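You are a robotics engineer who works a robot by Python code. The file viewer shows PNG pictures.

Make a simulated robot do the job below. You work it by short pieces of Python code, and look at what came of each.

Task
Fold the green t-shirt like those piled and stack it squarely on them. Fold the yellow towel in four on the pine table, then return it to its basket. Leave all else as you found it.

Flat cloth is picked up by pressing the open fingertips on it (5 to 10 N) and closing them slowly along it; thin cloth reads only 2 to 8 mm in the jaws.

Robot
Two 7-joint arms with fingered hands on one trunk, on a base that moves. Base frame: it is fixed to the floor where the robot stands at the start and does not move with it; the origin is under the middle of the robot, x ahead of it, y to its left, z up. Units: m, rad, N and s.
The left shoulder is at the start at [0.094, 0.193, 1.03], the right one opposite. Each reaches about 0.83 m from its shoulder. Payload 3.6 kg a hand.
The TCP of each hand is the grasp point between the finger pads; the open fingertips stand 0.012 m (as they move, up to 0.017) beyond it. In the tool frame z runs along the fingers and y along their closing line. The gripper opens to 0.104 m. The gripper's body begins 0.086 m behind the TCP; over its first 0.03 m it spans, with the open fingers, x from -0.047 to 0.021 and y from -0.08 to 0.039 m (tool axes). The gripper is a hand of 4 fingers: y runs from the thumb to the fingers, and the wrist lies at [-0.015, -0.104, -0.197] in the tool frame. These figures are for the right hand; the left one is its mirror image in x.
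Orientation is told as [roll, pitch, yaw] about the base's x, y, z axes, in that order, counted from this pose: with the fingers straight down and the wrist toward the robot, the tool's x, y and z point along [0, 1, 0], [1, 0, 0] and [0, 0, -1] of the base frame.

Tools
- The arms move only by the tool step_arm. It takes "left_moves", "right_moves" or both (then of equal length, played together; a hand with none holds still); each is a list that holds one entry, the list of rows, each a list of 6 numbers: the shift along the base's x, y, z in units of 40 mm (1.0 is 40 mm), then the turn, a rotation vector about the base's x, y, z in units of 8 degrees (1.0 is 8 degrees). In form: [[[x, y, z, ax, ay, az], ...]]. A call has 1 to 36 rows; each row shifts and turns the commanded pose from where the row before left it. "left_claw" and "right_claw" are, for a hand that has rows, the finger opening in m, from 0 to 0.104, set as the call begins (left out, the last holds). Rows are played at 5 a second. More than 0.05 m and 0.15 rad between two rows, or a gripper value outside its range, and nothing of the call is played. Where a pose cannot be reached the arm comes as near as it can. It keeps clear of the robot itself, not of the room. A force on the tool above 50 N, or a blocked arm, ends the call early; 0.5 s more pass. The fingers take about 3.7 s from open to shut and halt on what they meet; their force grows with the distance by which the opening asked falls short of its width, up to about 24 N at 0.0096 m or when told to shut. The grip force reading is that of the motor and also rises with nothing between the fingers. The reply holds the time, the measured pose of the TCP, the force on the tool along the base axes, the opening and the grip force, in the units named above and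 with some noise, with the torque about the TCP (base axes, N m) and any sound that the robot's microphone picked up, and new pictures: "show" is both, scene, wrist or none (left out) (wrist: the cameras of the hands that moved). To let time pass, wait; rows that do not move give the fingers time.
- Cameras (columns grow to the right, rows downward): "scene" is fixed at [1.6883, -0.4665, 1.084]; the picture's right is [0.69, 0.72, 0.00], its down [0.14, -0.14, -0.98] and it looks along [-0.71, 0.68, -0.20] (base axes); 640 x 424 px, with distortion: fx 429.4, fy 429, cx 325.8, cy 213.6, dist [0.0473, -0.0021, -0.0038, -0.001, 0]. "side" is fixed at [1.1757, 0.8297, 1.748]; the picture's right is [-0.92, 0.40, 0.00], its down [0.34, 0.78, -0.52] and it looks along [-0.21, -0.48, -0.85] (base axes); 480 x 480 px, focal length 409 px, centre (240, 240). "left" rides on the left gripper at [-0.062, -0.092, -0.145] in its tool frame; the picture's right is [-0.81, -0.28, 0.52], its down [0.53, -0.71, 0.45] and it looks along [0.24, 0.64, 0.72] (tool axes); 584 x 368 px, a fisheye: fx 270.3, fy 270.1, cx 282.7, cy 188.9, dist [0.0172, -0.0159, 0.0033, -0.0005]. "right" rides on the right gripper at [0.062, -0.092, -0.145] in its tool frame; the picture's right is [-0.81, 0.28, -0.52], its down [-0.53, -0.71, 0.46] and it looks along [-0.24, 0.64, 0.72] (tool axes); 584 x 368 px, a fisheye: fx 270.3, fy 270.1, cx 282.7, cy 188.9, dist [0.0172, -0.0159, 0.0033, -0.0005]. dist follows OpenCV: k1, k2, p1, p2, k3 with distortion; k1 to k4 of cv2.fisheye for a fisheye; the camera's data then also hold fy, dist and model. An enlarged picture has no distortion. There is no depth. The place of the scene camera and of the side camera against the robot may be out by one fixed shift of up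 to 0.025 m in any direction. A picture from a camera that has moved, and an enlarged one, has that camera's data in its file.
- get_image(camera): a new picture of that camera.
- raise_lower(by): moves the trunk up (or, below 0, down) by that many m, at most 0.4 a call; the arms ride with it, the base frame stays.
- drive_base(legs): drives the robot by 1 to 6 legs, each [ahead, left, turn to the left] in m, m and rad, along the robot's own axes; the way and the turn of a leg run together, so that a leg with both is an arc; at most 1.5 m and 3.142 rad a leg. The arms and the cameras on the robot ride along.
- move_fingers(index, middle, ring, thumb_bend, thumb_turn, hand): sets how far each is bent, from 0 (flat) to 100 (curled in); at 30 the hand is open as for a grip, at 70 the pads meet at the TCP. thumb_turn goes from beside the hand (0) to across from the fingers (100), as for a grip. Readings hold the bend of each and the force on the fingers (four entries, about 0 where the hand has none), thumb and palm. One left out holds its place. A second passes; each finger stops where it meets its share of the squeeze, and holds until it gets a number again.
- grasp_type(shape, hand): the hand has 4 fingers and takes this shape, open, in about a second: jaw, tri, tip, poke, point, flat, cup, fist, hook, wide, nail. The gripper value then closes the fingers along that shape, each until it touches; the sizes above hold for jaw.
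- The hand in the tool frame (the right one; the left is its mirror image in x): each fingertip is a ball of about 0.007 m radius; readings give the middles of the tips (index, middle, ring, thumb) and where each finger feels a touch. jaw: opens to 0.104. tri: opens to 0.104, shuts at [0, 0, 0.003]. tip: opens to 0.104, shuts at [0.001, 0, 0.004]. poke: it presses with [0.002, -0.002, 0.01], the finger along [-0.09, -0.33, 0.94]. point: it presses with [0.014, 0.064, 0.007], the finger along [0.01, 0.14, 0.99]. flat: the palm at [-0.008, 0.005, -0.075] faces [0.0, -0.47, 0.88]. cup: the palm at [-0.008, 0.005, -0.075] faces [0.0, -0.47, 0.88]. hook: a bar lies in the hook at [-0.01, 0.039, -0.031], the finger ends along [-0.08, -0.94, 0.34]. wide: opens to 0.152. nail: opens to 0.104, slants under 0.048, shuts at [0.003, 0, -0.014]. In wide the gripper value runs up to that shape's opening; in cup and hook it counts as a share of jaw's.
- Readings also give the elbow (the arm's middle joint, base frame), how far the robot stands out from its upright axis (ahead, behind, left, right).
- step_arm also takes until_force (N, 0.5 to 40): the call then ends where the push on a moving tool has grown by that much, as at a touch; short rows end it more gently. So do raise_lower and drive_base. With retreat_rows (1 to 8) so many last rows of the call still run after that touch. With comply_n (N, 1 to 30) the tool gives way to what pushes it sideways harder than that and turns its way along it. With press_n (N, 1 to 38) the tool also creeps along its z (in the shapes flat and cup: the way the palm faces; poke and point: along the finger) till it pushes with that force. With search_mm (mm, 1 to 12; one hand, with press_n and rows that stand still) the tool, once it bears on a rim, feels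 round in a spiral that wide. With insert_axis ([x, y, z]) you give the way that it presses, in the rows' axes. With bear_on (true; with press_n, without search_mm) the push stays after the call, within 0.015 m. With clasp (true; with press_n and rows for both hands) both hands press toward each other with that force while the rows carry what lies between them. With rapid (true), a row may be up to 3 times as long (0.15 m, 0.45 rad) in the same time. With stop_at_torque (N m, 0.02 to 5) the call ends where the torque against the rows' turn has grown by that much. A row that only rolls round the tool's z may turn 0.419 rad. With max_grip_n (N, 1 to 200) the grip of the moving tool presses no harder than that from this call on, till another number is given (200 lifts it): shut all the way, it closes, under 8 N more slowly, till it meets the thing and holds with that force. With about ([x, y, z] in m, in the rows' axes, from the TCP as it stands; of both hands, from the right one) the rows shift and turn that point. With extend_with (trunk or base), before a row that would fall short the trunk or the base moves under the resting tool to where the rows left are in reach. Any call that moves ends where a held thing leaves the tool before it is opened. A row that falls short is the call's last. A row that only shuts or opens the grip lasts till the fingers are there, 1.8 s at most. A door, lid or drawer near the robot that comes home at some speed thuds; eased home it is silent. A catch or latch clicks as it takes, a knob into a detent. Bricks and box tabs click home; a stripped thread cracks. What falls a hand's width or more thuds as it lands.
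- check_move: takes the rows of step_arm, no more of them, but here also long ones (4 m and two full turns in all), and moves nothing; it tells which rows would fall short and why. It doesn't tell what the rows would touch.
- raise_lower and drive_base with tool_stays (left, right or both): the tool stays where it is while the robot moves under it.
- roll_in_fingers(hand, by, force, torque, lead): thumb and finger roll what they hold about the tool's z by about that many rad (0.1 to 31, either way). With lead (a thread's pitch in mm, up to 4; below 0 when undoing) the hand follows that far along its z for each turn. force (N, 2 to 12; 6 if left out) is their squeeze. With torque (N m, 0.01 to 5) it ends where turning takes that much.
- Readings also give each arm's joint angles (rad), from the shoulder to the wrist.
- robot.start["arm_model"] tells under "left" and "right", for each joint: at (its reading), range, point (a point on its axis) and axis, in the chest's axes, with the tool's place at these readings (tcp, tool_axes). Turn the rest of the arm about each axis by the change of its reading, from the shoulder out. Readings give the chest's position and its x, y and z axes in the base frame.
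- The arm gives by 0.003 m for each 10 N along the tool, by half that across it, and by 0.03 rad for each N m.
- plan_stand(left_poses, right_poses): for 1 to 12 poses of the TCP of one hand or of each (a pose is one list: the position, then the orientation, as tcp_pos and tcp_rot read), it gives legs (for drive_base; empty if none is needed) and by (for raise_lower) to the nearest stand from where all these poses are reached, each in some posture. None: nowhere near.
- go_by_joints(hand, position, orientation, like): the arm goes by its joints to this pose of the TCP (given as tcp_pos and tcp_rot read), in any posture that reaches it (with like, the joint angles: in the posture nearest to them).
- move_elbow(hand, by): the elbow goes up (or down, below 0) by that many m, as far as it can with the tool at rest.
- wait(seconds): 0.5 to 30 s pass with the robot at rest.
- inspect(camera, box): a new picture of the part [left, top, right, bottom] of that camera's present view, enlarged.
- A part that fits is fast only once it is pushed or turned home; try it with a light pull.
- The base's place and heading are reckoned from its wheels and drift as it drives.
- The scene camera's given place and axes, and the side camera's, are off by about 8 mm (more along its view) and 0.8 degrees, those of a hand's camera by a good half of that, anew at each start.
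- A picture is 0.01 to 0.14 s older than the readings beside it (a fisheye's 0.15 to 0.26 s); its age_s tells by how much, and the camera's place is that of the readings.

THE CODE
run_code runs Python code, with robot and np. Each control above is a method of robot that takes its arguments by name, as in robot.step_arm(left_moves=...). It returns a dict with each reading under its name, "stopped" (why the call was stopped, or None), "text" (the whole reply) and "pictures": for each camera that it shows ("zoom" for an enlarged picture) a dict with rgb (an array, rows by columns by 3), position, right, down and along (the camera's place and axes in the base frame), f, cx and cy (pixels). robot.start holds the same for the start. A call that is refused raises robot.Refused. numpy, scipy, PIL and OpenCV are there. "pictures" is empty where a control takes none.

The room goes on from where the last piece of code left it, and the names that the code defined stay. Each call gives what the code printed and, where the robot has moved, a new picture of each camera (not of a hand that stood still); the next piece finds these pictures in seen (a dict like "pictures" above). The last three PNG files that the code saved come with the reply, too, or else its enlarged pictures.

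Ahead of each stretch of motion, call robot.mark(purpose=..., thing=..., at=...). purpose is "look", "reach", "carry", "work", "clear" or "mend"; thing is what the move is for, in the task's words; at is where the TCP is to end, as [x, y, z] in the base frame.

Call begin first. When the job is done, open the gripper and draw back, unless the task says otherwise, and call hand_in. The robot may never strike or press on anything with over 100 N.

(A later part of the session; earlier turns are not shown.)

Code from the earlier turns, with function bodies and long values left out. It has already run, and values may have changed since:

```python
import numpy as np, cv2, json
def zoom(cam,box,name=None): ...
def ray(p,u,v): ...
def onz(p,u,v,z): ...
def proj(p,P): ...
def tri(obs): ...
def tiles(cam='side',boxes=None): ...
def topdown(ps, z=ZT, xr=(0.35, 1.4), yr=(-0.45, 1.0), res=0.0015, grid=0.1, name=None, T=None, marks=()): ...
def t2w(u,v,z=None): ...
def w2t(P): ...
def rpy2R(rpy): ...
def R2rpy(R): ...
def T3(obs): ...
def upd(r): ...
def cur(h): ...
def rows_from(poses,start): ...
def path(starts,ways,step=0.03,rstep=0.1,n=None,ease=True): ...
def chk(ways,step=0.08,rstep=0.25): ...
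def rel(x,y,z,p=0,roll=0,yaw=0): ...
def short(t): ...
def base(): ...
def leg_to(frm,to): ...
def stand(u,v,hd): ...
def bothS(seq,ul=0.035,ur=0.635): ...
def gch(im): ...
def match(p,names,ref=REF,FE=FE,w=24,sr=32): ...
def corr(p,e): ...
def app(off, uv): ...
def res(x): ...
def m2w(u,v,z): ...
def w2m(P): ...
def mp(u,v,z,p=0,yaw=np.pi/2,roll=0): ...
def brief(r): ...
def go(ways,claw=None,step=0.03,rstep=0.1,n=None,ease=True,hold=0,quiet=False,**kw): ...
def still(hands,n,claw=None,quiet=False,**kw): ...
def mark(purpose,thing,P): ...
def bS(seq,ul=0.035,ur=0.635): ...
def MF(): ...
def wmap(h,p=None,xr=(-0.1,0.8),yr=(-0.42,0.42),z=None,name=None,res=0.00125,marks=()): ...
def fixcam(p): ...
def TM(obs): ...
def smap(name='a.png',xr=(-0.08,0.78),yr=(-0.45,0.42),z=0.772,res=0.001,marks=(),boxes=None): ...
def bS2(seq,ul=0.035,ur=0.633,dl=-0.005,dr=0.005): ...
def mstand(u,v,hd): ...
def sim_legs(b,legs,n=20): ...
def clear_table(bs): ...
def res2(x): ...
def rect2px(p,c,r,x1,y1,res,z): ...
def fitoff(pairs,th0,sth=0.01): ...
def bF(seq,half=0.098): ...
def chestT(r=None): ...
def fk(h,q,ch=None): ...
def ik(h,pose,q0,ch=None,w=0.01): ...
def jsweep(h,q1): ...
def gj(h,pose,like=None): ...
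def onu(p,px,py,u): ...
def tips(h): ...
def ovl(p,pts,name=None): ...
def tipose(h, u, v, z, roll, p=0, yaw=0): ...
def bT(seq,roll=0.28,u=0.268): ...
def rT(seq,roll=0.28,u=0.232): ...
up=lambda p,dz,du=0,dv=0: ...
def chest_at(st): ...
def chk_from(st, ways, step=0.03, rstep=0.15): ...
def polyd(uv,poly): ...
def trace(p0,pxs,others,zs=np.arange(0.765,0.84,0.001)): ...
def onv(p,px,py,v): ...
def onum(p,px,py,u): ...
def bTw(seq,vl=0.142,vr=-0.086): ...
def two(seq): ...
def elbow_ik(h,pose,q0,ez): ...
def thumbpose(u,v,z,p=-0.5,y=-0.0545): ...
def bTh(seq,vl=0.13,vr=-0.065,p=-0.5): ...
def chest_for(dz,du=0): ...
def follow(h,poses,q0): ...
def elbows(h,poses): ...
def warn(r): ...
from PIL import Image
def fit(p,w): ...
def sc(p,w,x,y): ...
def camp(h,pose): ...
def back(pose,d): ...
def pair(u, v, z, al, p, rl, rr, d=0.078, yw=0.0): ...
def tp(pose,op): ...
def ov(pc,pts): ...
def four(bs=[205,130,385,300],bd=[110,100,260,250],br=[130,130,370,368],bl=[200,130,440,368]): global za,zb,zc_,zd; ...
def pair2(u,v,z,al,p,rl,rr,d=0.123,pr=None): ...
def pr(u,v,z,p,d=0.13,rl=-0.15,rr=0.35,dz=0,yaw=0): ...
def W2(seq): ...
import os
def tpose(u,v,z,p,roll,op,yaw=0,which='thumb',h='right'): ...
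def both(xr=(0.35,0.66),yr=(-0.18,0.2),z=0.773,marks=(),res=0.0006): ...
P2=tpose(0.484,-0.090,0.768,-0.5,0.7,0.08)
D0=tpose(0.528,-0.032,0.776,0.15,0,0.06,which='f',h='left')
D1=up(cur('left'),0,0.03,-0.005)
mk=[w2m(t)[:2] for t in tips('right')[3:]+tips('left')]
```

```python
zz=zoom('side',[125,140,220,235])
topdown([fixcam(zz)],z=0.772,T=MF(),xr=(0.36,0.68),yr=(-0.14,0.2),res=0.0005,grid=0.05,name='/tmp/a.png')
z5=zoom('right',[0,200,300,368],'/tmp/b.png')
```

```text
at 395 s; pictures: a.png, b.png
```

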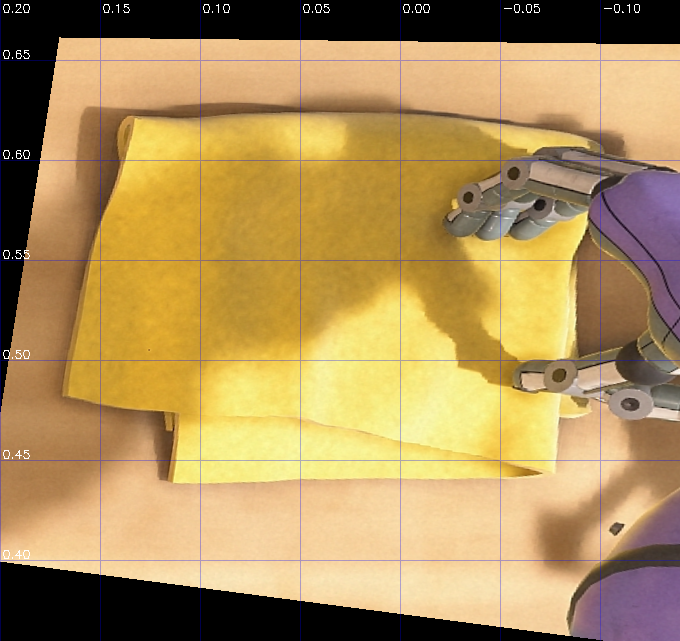

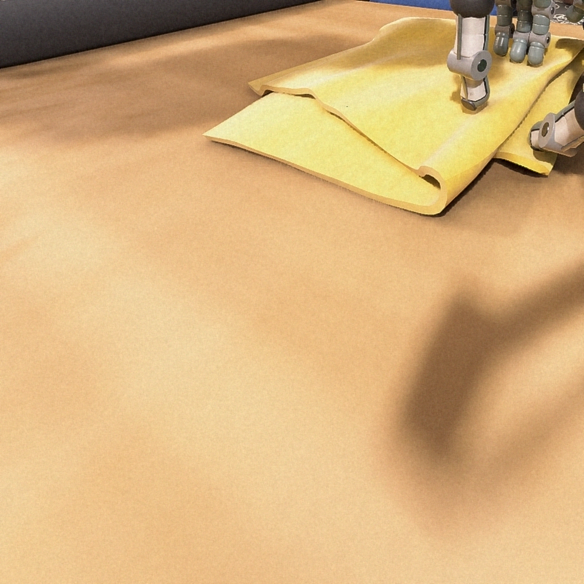

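```python
D2=tpose(0.572,-0.043,0.781,0.15,0,0.06,yaw=0.15,which='f',h='left')
t=short(chk({'left':[D2]},0.01,0.05)); print(t)
if t.startswith('every'):
    mark('mend','yellow towel',D2[0])
    r=go({'left':[D2]},step=0.005,rstep=0.04,ease=False,press_n=2)
    LP=tpose(0.462,0.095,0.800,-0.45,-0.1,0.06,h='left')
    RD=tpose(0.485,-0.040,0.812,-0.45,0.3,0.08)
    ways={'left':[up(cur('left'),0.035),mp(0.51,0.04,0.84,-0.2,0.05,-0.05),LP],'right':[up(cur('right'),0.03,0,-0.005),mp(0.525,-0.075,0.84,-0.48,0,0.5),RD]}
    for a,b in zip(ways['left'],ways['right']): print(round(np.linalg.norm(camp('left',a)-camp('right',b)),3),end=' ')
    t=short(chk(ways,0.02,0.1)); print(t)
    if t.startswith('every'):
        mark('mend','yellow towel',LP[0])
        r=go(ways,step=0.018,rstep=0.08)
        mk=[w2m(t)[:2] for t in tips('right')[3:]+tips('left')[3:]]
        both(marks=mk,xr=(0.38,0.68))
        zz=zoom('side',[125,140,220,235])
        topdown([fixcam(zz)],z=0.772,T=MF(),xr=(0.36,0.68),yr=(-0.14,0.2),res=0.0005,grid=0.05,name='/tmp/s.png',marks=mk)
```

```text
every row is in reach
t 396.7 stopped None chest [0.5009, 0.1932, 1.1007]
left M [ 0.5383 -0.0593  0.7889] rot [-0.002, 0.152, -0.122] F [-3.0, 1.4, 3.4] w 0.06 g 0.1 ff [0.0, 0.1, 0.0, 0.0, 0.1, 0.0]
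right M [ 0.5237 -0.0924  0.797 ] rot [0.707, -0.494, -0.279] F [2.9, -0.9, 2.8] w 0.0784 g 0.0 ff [0.0, 0.1, 0.1, 0.0, 0.0, 0.1]
0.127 0.08 0.082 right hand would fall short: row 11 (row 11: joint 5 at its end (1 is at the shoulder); short by 0.012 m and 0.052 rad; another posture of the arm reaches the last pose;
at 397 s; pictures: scene, left, side
```

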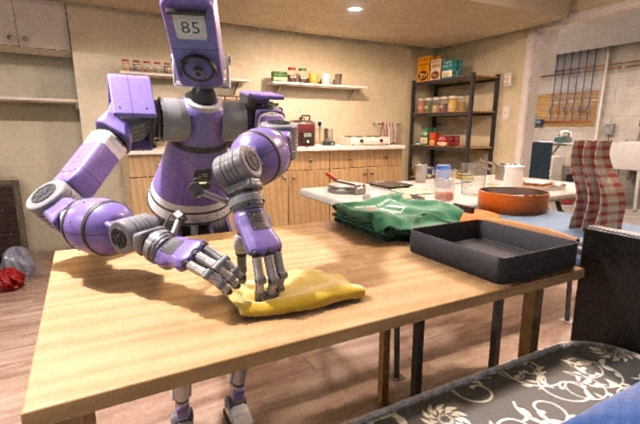

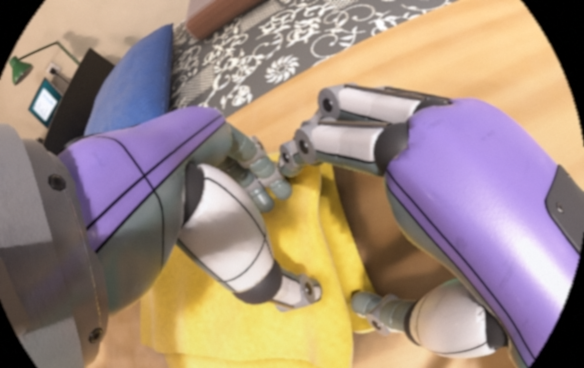

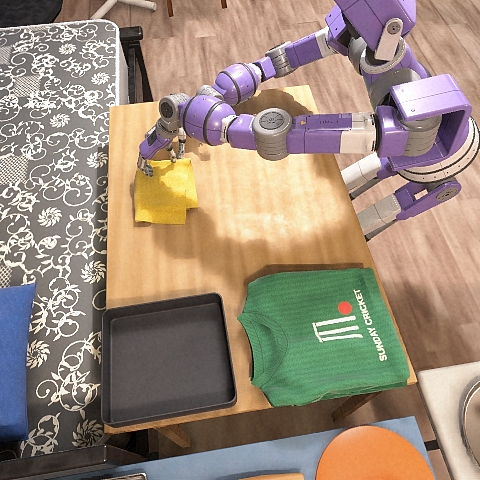

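```python
def stop(name='/tmp/s.png',marks=(),box=[120,135,220,235],xr=(0.38,0.70),yr=(-0.14,0.2)):
    zz=zoom('side',box)
    topdown([fixcam(zz)],z=0.772,T=MF(),xr=xr,yr=yr,res=0.0005,grid=0.05,name=name,marks=marks)
stop()
for p_,ro,yw in [(-0.45,0.5,0),(-0.35,0.45,-0.1),(-0.45,0.45,-0.15),(-0.3,0.35,-0.1)]:
    LP=tpose(0.468,0.095,0.800,-0.45,-0.15,0.06,h='left')
    RD=tpose(0.495,-0.040,0.812,p_,ro,0.08,yaw=yw)
    ways={'left':[up(cur('left'),0.035),mp(0.52,0.04,0.84,-0.2,0.05,-0.08),LP,up(LP,-0.025),up(LP,-0.025)],'right':[up(cur('right'),0.03,0,-0.005),mp(0.53,-0.075,0.84,(p_-0.5)/2,yw/2,(0.7+ro)/2),RD,up(RD,-0.03),up(RD,-0.03,0,-0.04)]}
    print([round(np.linalg.norm(camp('left',a)-camp('right',b)),3) for a,b in zip(ways['left'],ways['right'])],short(chk(ways,0.02,0.1)))
```

```text
[np.float64(0.127), np.float64(0.1), np.float64(0.12), np.float64(0.12), np.float64(0.158)] every row is in reach
[np.float64(0.127), np.float64(0.086), np.float64(0.111), np.float64(0.11), np.float64(0.146)] every row is in reach
[np.float64(0.127), np.float64(0.086), np.float64(0.098), np.float64(0.097), np.float64(0.135)] right hand would fall short: row 9, 10, 11 (row 9: joint 5 at its end (1 is at the shoulder); short by 0.003 m and 0.017 rad; another posture of the arm reaches the last 
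[np.float64(0.127), np.float64(0.077), np.float64(0.104), np.float64(0.102), np.float64(0.136)] every row is in reach
at 397 s; pictures: scene, side, s.png
```

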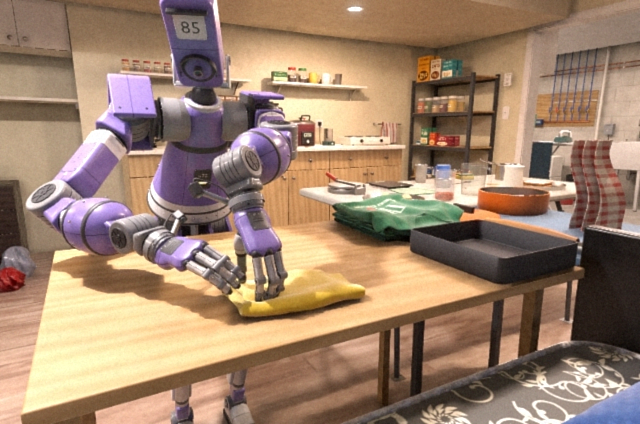

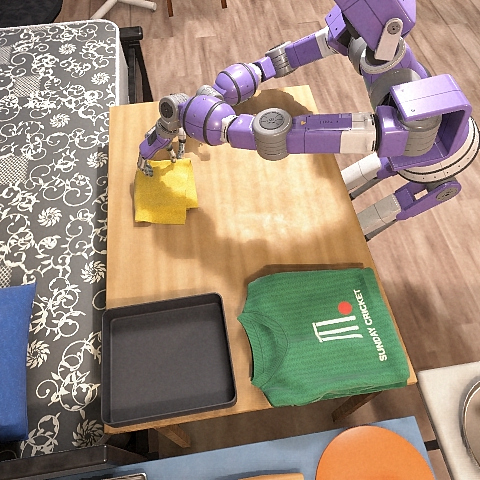

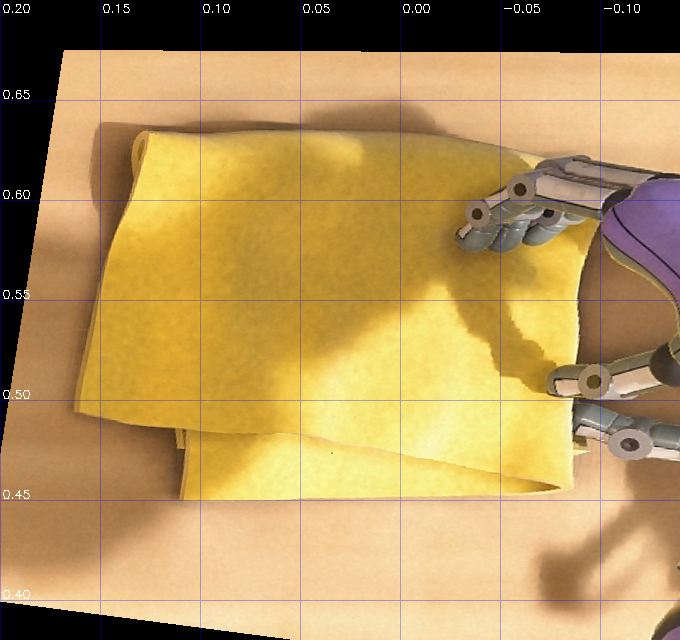

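```python
LP=tpose(0.464,0.092,0.795,-0.45,-0.15,0.06,h='left')
RD=tpose(0.497,-0.038,0.808,-0.45,0.5,0.08)
ways={'left':[up(cur('left'),0.035),mp(0.52,0.04,0.84,-0.2,0.05,-0.08),LP],'right':[up(cur('right'),0.03,0,-0.005),mp(0.53,-0.075,0.84,-0.48,0,0.6),RD]}
t=short(chk(ways,0.02,0.1)); print(t)
if t.startswith('every'):
    mark('mend','yellow towel',LP[0])
    r=go(ways,step=0.018,rstep=0.08)
    mk=[w2m(t)[:2] for t in tips('right')[3:]+tips('left')[3:]]
    both(marks=mk,xr=(0.38,0.68))
```

```text
every row is in reach
t 400.0 stopped None chest [0.5014, 0.193, 1.1007]
left M [0.4958 0.0926 0.8122] rot [-0.148, -0.45, -0.274] F [0.0, 0.4, 0.3] w 0.0608 g 0.1 ff [0.0, 0.1, 0.1, 0.0, 0.0, 0.0]
right M [ 0.5381 -0.0391  0.8296] rot [0.499, -0.449, -0.272] F [1.1, -0.8, 0.1] w 0.0784 g 0.1 ff [0.0, 0.0, 0.0, 0.0, 0.0, 0.0]
at 400 s; pictures: scene, right, left, side, all.png
```

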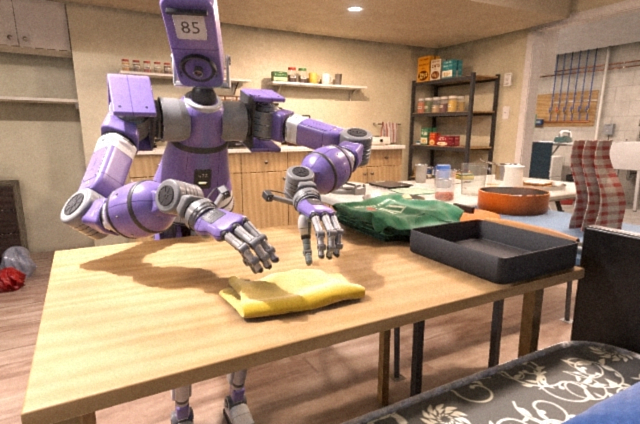

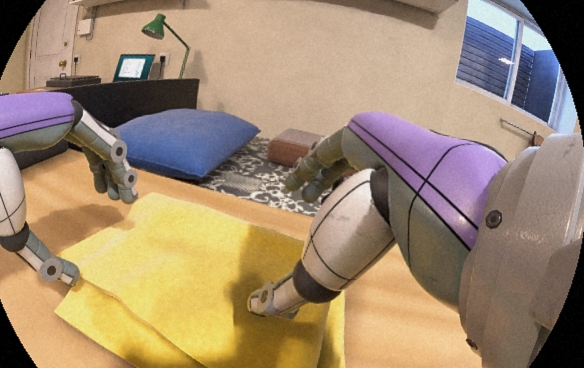

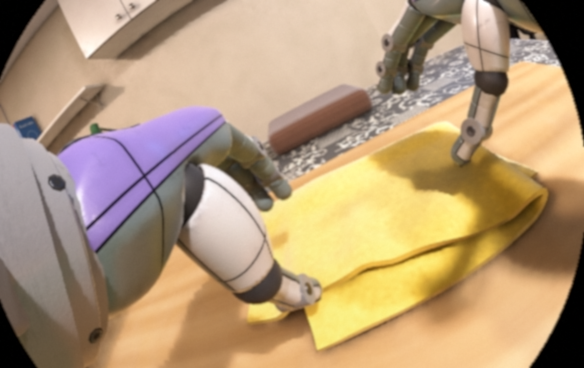

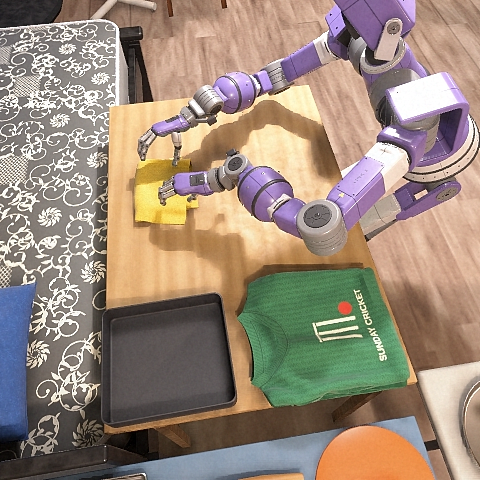

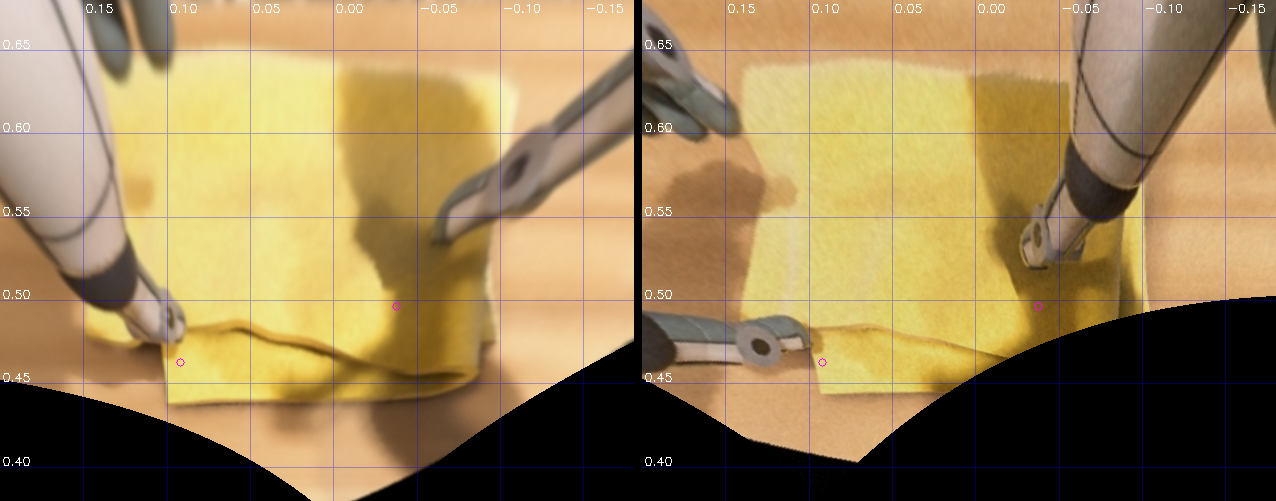

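```python
P2=tpose(0.454,0.082,0.7665,-0.45,-0.15,0.06,h='left')
mark('mend','yellow towel',P2[0])
r=go({'left':[tpose(0.454,0.082,0.783,-0.45,-0.15,0.06,h='left')],'right':[tpose(0.492,-0.035,0.794,-0.45,0.5,0.08)]},step=0.008,ease=False,quiet=True)
r=go({'left':[P2]},step=0.004,ease=False,until_force=6); print(np.round(w2m(tips('left')[3]),3))
r=go({'right':[tpose(0.492,-0.035,0.777,-0.45,0.5,0.08)]},step=0.003,ease=False,until_force=1.8); print(np.round(w2m(tips('right')[3]),3))
```

```text
t 402.8 stopped stopped in row 5 (left hand): the force on the tool changed by as much as was asked; the commanded pose now lies on the row's line, as far along as the tool got chest [0.5012, 0.193, 1.1004]
left M [0.4852 0.0821 0.7906] rot [-0.147, -0.449, -0.274] F [0.0, 0.8, 2.6] w 0.0596 g 0.1 ff [0.0, 0.1, 0.0, 0.0, 0.1, 0.0]
right M [ 0.5329 -0.037   0.8167] rot [0.499, -0.449, -0.272] F [1.6, -1.0, 0.0] w 0.0784 g 0.0 ff [0.0, 0.1, 0.0, 0.1, 0.1, 0.1]
[0.454 0.083 0.772]
t 404.7 stopped stopped in row 6 (right hand): the force on the tool changed by as much as was asked; the commanded pose now lies on the row's line, as far along as the tool got chest [0.5013, 0.1929, 1.1004]
left M [0.4854 0.082  0.7914] rot [-0.147, -0.449, -0.274] F [0.7, 0.3, 2.4] w 0.0608 g 0.0 ff [0.0, 0.0, 0.0, 0.0, 0.0, 0.0]
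right M [ 0.5329 -0.0371  0.8034] rot [0.499, -0.447, -0.271] F [1.5, -1.0, 1.7] w 0.0788 g 0.0 ff [0.1, 0.0, 0.0, 0.1, 0.0, 0.0]
[ 0.492 -0.036  0.781]
at 405 s; pictures: scene, right, left, side
```

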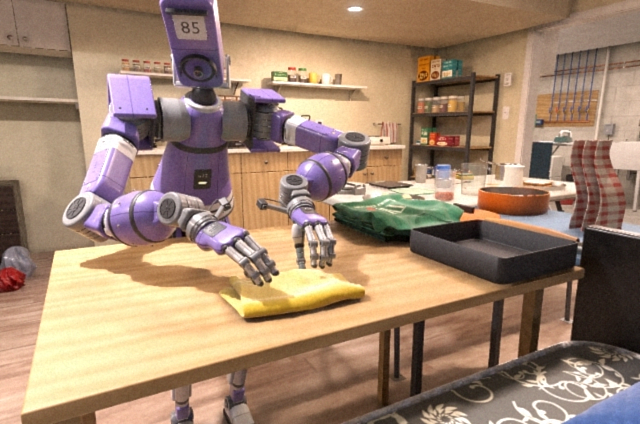

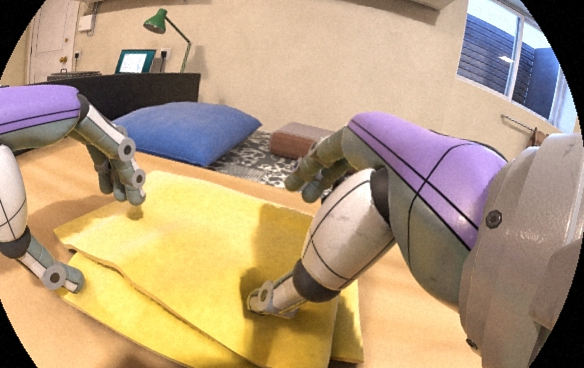

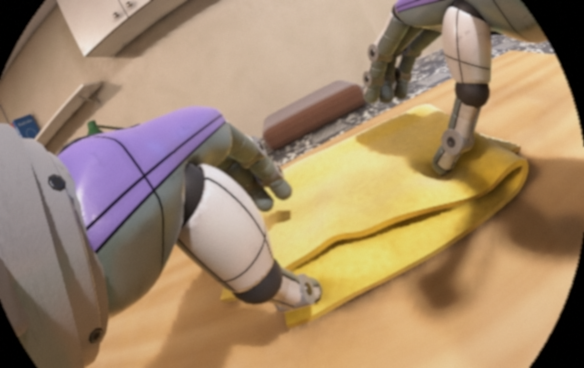

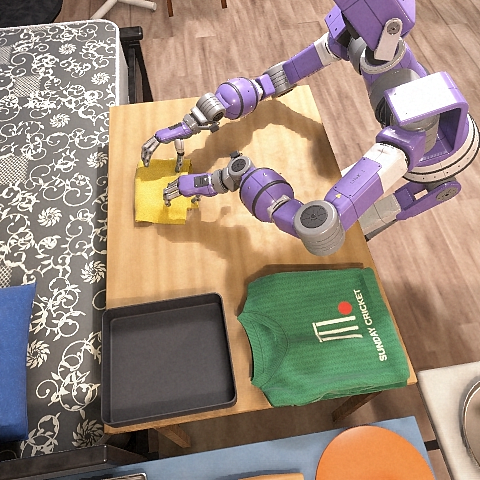

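```python
Lh=up(cur('left'),-0.003); R1_=up(cur('right'),-0.0008,0.002,-0.036)
mark('mend','yellow towel',R1_[0])
r=go({'left':[Lh]},n=1,quiet=True); brief(r)
r=go({'right':[R1_]},step=0.005,ease=False)
mk=[w2m(t)[:2] for t in tips('right')[3:]+tips('left')[3:]]
both(marks=mk,xr=(0.38,0.68)); stop()
```

```text
t 405.4 stopped None chest [0.5009, 0.193, 1.1005]
left M [0.4852 0.0819 0.7903] rot [-0.148, -0.449, -0.274] F [0.2, 0.6, 5.8] w 0.0608 g 0.1 ff [0.1, 0.1, 0.1, 0.0, 0.1, 0.1]
right M [ 0.5327 -0.0371  0.8036] rot [0.499, -0.449, -0.272] F [1.7, -1.0, 1.9] w 0.0812 g 0.1 ff [0.0, 0.0, 0.0, 0.1, 0.0, 0.0]
t 407.4 stopped None chest [0.5009, 0.1931, 1.1005]
left M [0.4851 0.0819 0.7903] rot [-0.148, -0.449, -0.274] F [0.1, 0.0, 5.3] w 0.0608 g 0.0 ff [0.0, 0.0, 0.0, 0.0, 0.0, 0.0]
right M [ 0.5353 -0.0727  0.8027] rot [0.501, -0.447, -0.276] F [1.0, 1.7, 1.9] w 0.0776 g 0.1 ff [0.0, 0.0, 0.2, 0.0, 0.0, 0.1]
at 407 s; pictures: scene, right, side, all.png, s.png
```

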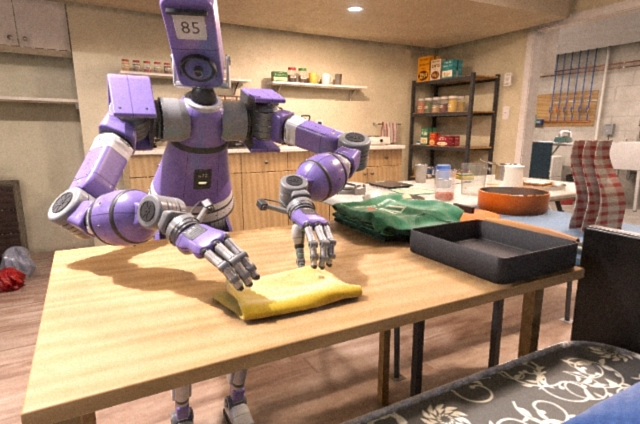

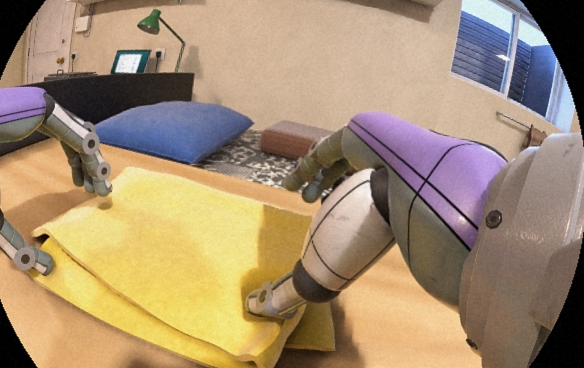

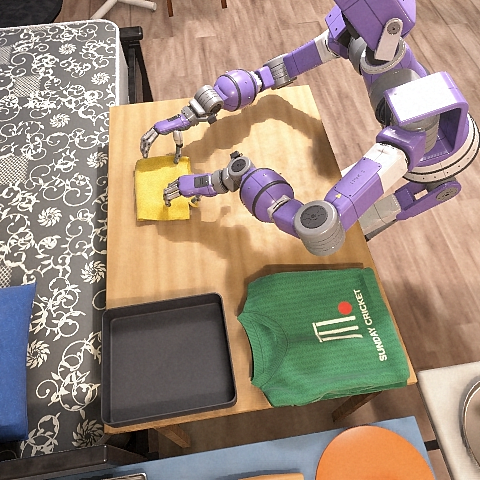

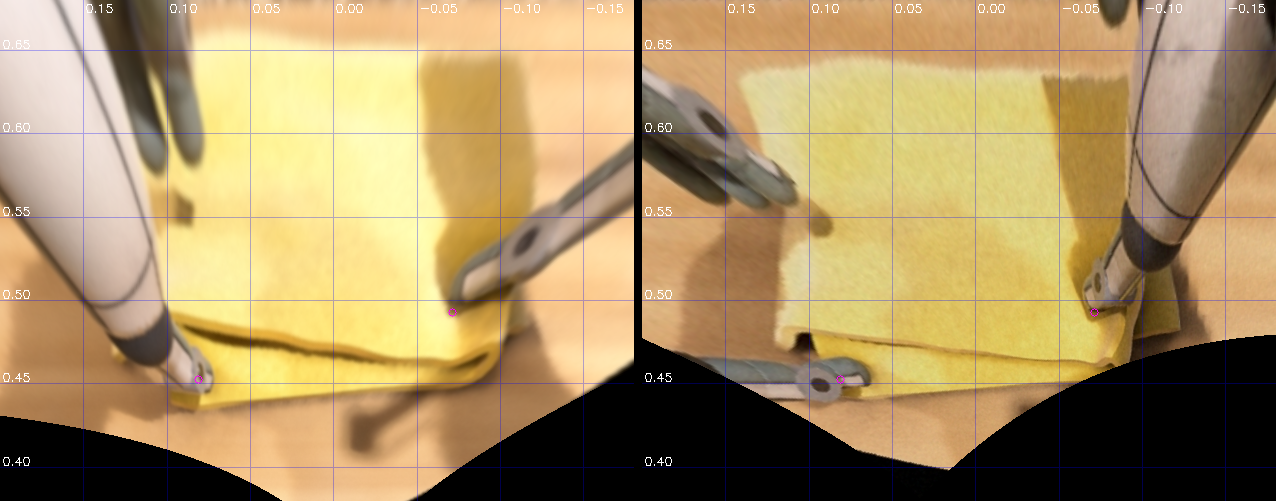

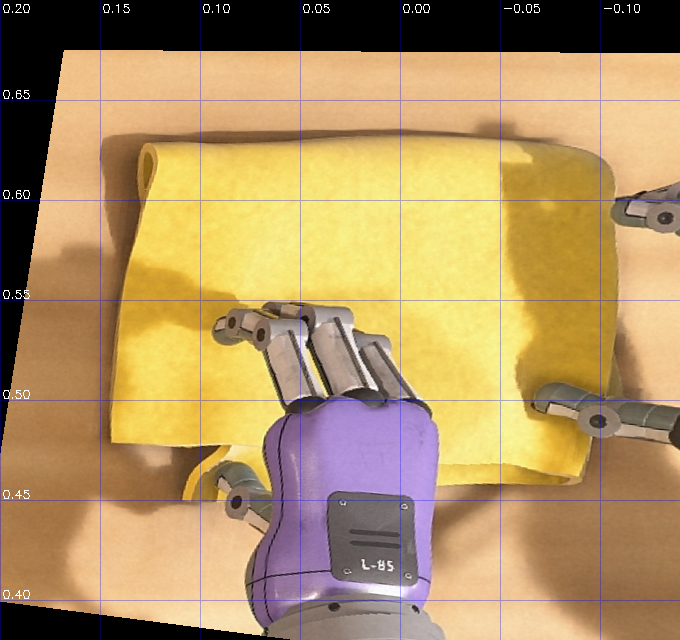

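```python
ways={'left':[up(cur('left'),-0.0005,-0.085)],'right':[up(cur('right'),-0.001,-0.085)]}
t=short(chk(ways,0.02,0.1)); print(t)
def fpose(h,u,v,p,roll,op,zf=None,zt=None):
    # pose from the thumb's u,v ; height from lowest finger (zf) or thumb (zt)
    R=mp(0,0,0,p,0,roll)[1]; s=1 if h=='right' else -1
    th=np.array([0,-op/2-0.007,0.003]); fs=np.array([[s*0.006,op/2+0.007,0.0035],[-s*0.011,op/2+0.007,0.004],[-s*0.028,op/2+0.008,0.001]])
    P=m2w(u,v,0)-R@th
    P[2]= zt-(R@th)[2] if zt is not None else zf-(fs@R.T)[:,2].min()
    return (P,R)
if t.startswith('every'):
    mark('work','yellow towel',ways['left'][0][0])
    r=go(ways,step=0.012)
    HL=fpose('left',0.495,0.07,0.15,-0.28,0.06,zf=0.815); HR=fpose('right',0.495,-0.058,0.15,0.24,0.06,zf=0.815)
    ways={'left':[up(cur('left'),0.035),mp(0.48,0.078,0.84,-0.15,0,-0.22),HL],'right':[up(cur('right'),0.03),mp(0.49,-0.068,0.845,-0.15,0,0.38),HR]}
    print([round(np.linalg.norm(camp('left',a)-camp('right',b)),3) for a,b in zip(ways['left'],ways['right'])])
    t=short(chk(ways,0.02,0.1)); print(t)
    if t.startswith('every'):
        mark('reach','yellow towel',HL[0])
        r=go(ways,claw=0.06,step=0.018,rstep=0.08)
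        mk=[w2m(t)[:2] for t in tips('right')+tips('left')]
        both(marks=mk,xr=(0.33,0.63)); stop(box=[140,135,240,235],xr=(0.3,0.62)); zoom('scene',[190,225,360,310],'/tmp/c.png')
```

```text
every row is in reach
t 409.8 stopped None chest [0.5011, 0.193, 1.1003]
left M [0.4011 0.0819 0.7902] rot [-0.15, -0.45, -0.272] F [2.0, -1.1, 6.7] w 0.062 g 0.1 ff [0.0, 0.1, 0.1, 0.1, 0.0, 0.0]
right M [ 0.4509 -0.0733  0.8021] rot [0.499, -0.449, -0.274] F [2.9, -0.4, 3.3] w 0.0804 g 0.1 ff [0.0, 0.0, 0.0, 0.1, 0.0, 0.0]
[np.float64(0.141), np.float64(0.115), np.float64(0.085)]
every row is in reach
t 412.8 stopped None chest [0.5016, 0.193, 1.1001]
left M [0.5309 0.071  0.8263] rot [-0.279, 0.148, -0.279] F [-0.1, 0.2, 0.0] w 0.0596 g 0.1 ff [0.0, 0.1, 0.0, 0.0, 0.1, 0.0]
right M [ 0.5311 -0.0579  0.8275] rot [0.244, 0.154, -0.262] F [0.7, -0.2, 0.0] w 0.0592 g 0.1 ff [0.0, 0.1, 0.0, 0.0, 0.0, 0.0]
at 413 s; pictures: scene, right, left, side, all.png, s.png, c.png
```

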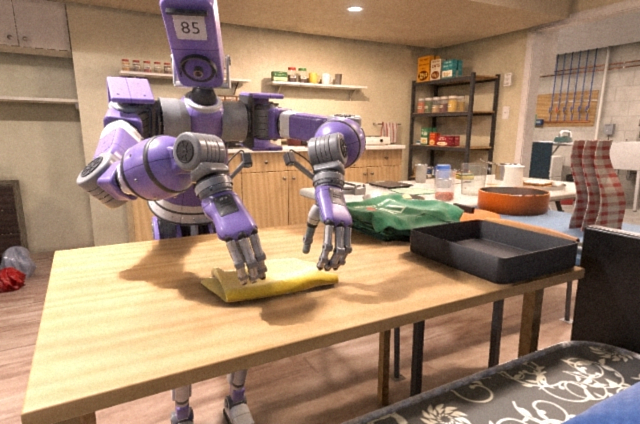

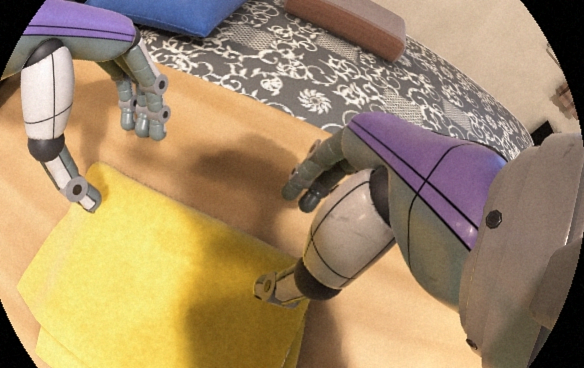

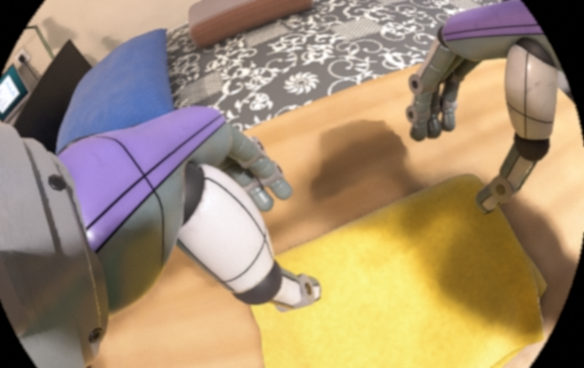

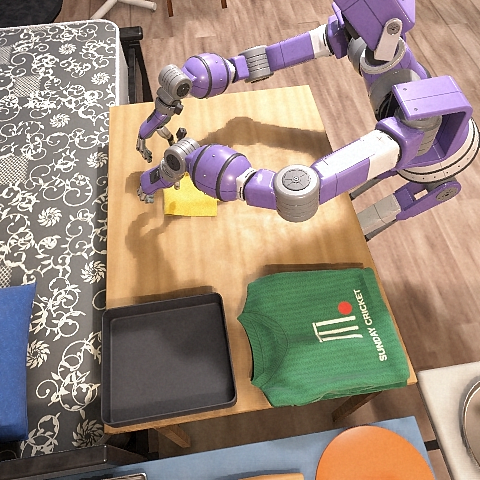

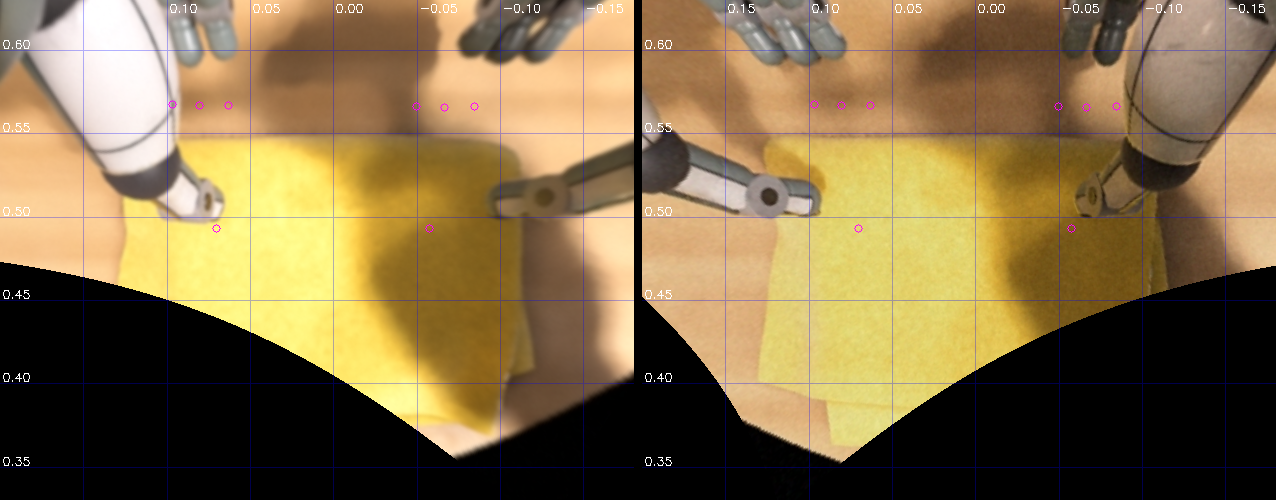

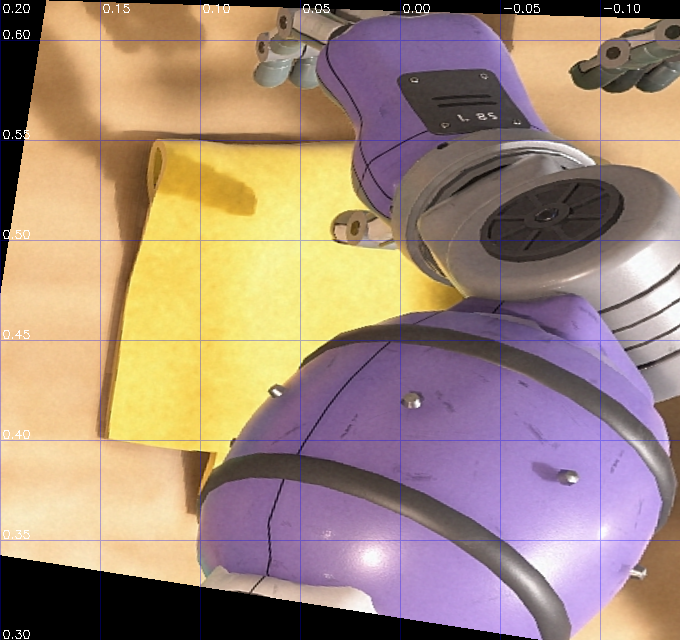

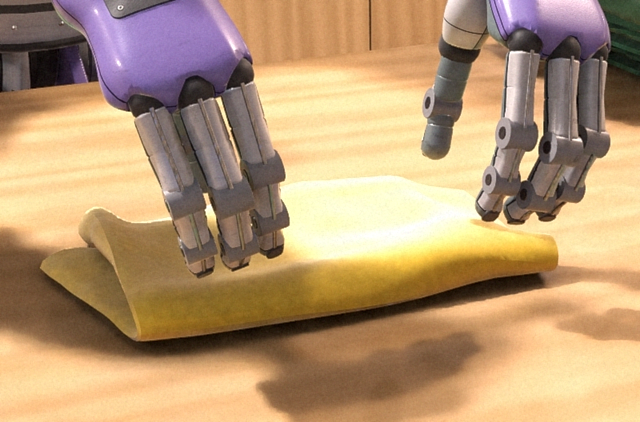

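```python
vL,vR,rL,rR=0.060,-0.062,-0.30,0.28
def st2(u,p,op,**k): return fpose('left',u,vL,p,rL,op,**k),fpose('right',u,vR,p,rR,op,**k)
s0=st2(0.487,0.12,0.06,zf=0.785); s1=st2(0.487,0.12,0.06,zf=0.7685); s2=st2(0.487,0.22,0.03,zf=0.7685); s3=st2(0.487,0.42,0.005,zt=0.785)
print([round(np.linalg.norm(camp('left',a)-camp('right',b)),3) for a,b in (s0,s1,s2,s3)], [w2m(s[0][0]).round(3) for s in (s0,s1,s2,s3)])
t=short(chk(W2([s0,s1,s2,s3]),0.02,0.1)); print(t)
if t.startswith('every'):
    mark('reach','yellow towel',s1[0][0])
    r=go(W2([s0]),step=0.012,ease=False,quiet=True)
    r=go(W2([s1]),step=0.004,ease=False,until_force=7)
    print(np.round([w2m(t) for t in tips('left')+tips('right')],3))
    four(bs=[190,235,360,310],bd=[140,130,240,230],br=[100,100,400,368],bl=[200,100,510,368])
```

```text
[np.float64(0.089), np.float64(0.089), np.float64(0.089), np.float64(0.089)] [array([0.524, 0.061, 0.799]), array([0.524, 0.061, 0.782]), array([0.509, 0.061, 0.783]), array([0.497, 0.061, 0.784])]
every row is in reach
t 415.3 stopped None chest [0.5014, 0.1929, 1.1003]
left M [0.5239 0.0611 0.7825] rot [-0.3, 0.12, -0.269] F [0.0, 0.4, 0.7] w 0.0596 g 0.2 ff [0.0, 0.1, 0.0, 0.0, 0.0, 0.0]
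right M [ 0.5239 -0.0619  0.7824] rot [0.281, 0.126, -0.274] F [1.0, -0.4, 0.5] w 0.0596 g 0.1 ff [0.0, 0.0, 0.1, 0.0, 0.0, 0.1]
[[ 0.56   0.054  0.776]
 [ 0.56   0.071  0.772]
 [ 0.561  0.087  0.77 ]
 [ 0.486  0.06   0.784]
 [ 0.56  -0.054  0.776]
 [ 0.559 -0.071  0.771]
 [ 0.559 -0.088  0.77 ]
 [ 0.486 -0.061  0.784]]
at 415 s; pictures: scene, right, left, side, all.png
```

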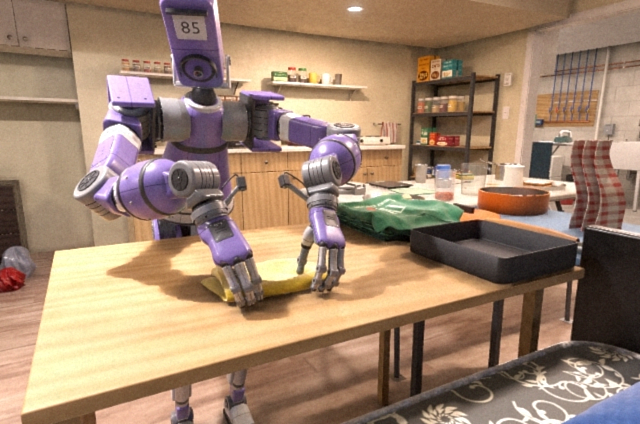

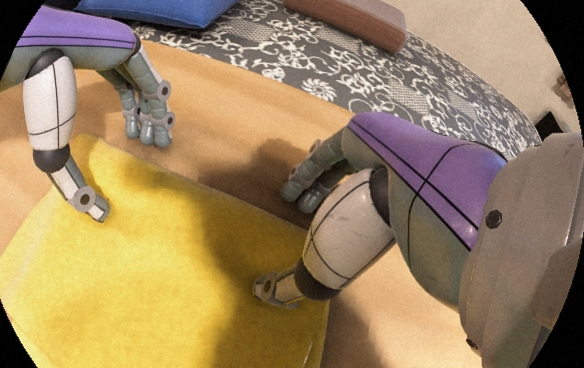

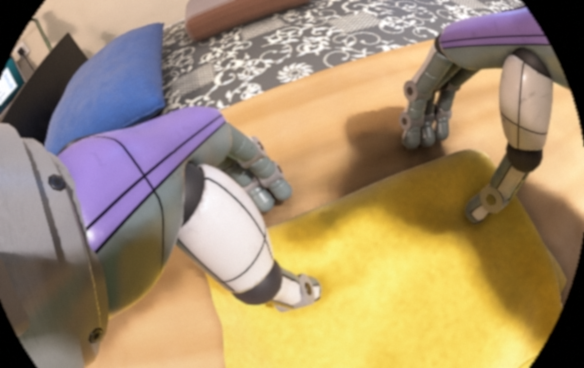

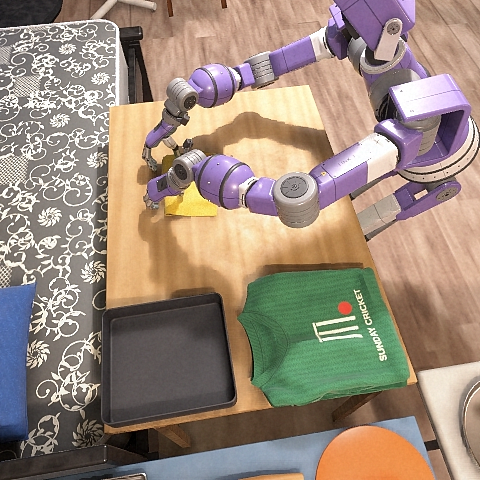

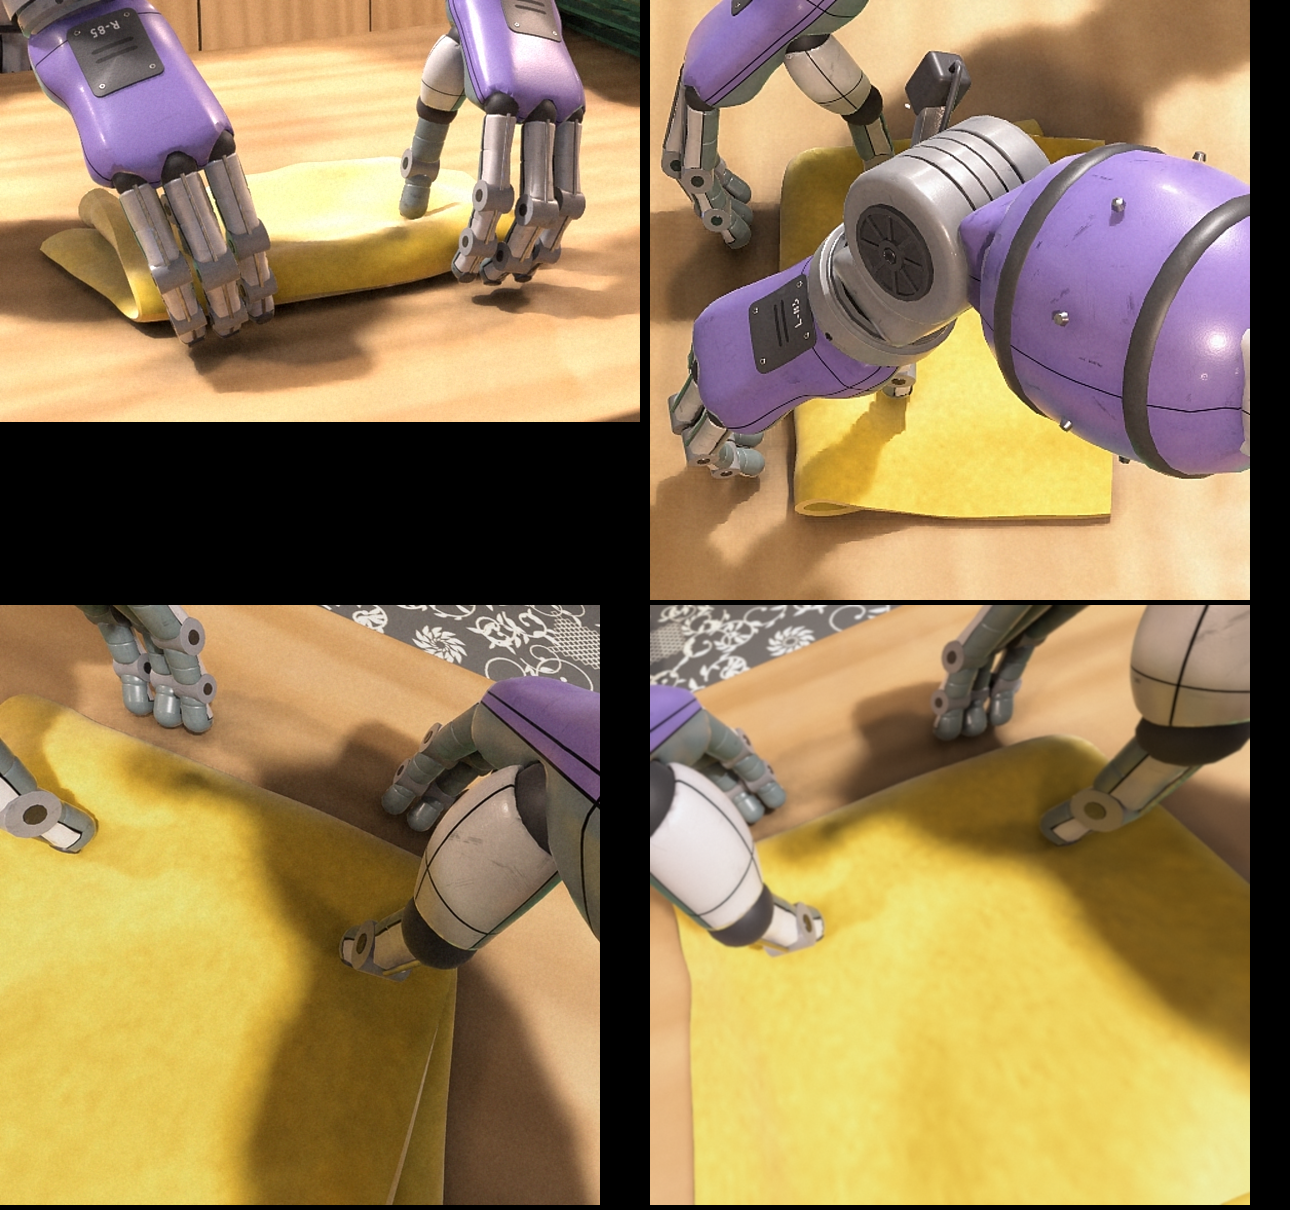

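```python
s1=st2(0.487,0.12,0.06,zf=0.7655); s2=st2(0.487,0.24,0.028,zf=0.7655)
mark('reach','yellow towel',s2[0][0])
r=go(W2([s1]),n=2,ease=False)
r=go(W2([s2]),n=6,ease=False,claw=0.028)
print(np.round([w2m(t) for t in tips('left')+tips('right')],3))
four(bs=[190,235,360,310],bd=[140,130,240,230],br=[100,100,400,368],bl=[200,100,510,368])
```

```text
t 416.2 stopped None chest [0.5011, 0.1931, 1.1003]
left M [0.5239 0.0612 0.7806] rot [-0.3, 0.12, -0.267] F [0.3, 0.3, 2.0] w 0.0632 g 0.0 ff [0.0, 0.0, 0.6, 0.1, 0.0, 0.1]
right M [ 0.5239 -0.0626  0.7795] rot [0.283, 0.117, -0.274] F [1.0, -0.8, 3.5] w 0.0596 g 0.1 ff [0.1, 0.1, 2.0, 0.1, 0.0, 0.0]
t 417.9 stopped None chest [0.5013, 0.193, 1.1]
left M [0.5076 0.0606 0.7793] rot [-0.3, 0.237, -0.276] F [0.9, -0.3, 2.3] w 0.0168 g 2.5 ff [0.1, 0.0, 0.1, 0.0, 0.1, 0.0]
right M [ 0.5081 -0.0636  0.7786] rot [0.281, 0.241, -0.267] F [2.0, -0.4, 2.3] w 0.0188 g 2.2 ff [0.0, 0.0, 0.2, 0.1, 0.0, 0.1]
[[ 0.518  0.054  0.776]
 [ 0.518  0.07   0.77 ]
 [ 0.513  0.086  0.769]
 [ 0.495  0.059  0.782]
 [ 0.522 -0.057  0.773]
 [ 0.522 -0.073  0.769]
 [ 0.518 -0.089  0.768]
 [ 0.494 -0.062  0.781]]
at 418 s; pictures: scene, right, left, side, all.png
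```

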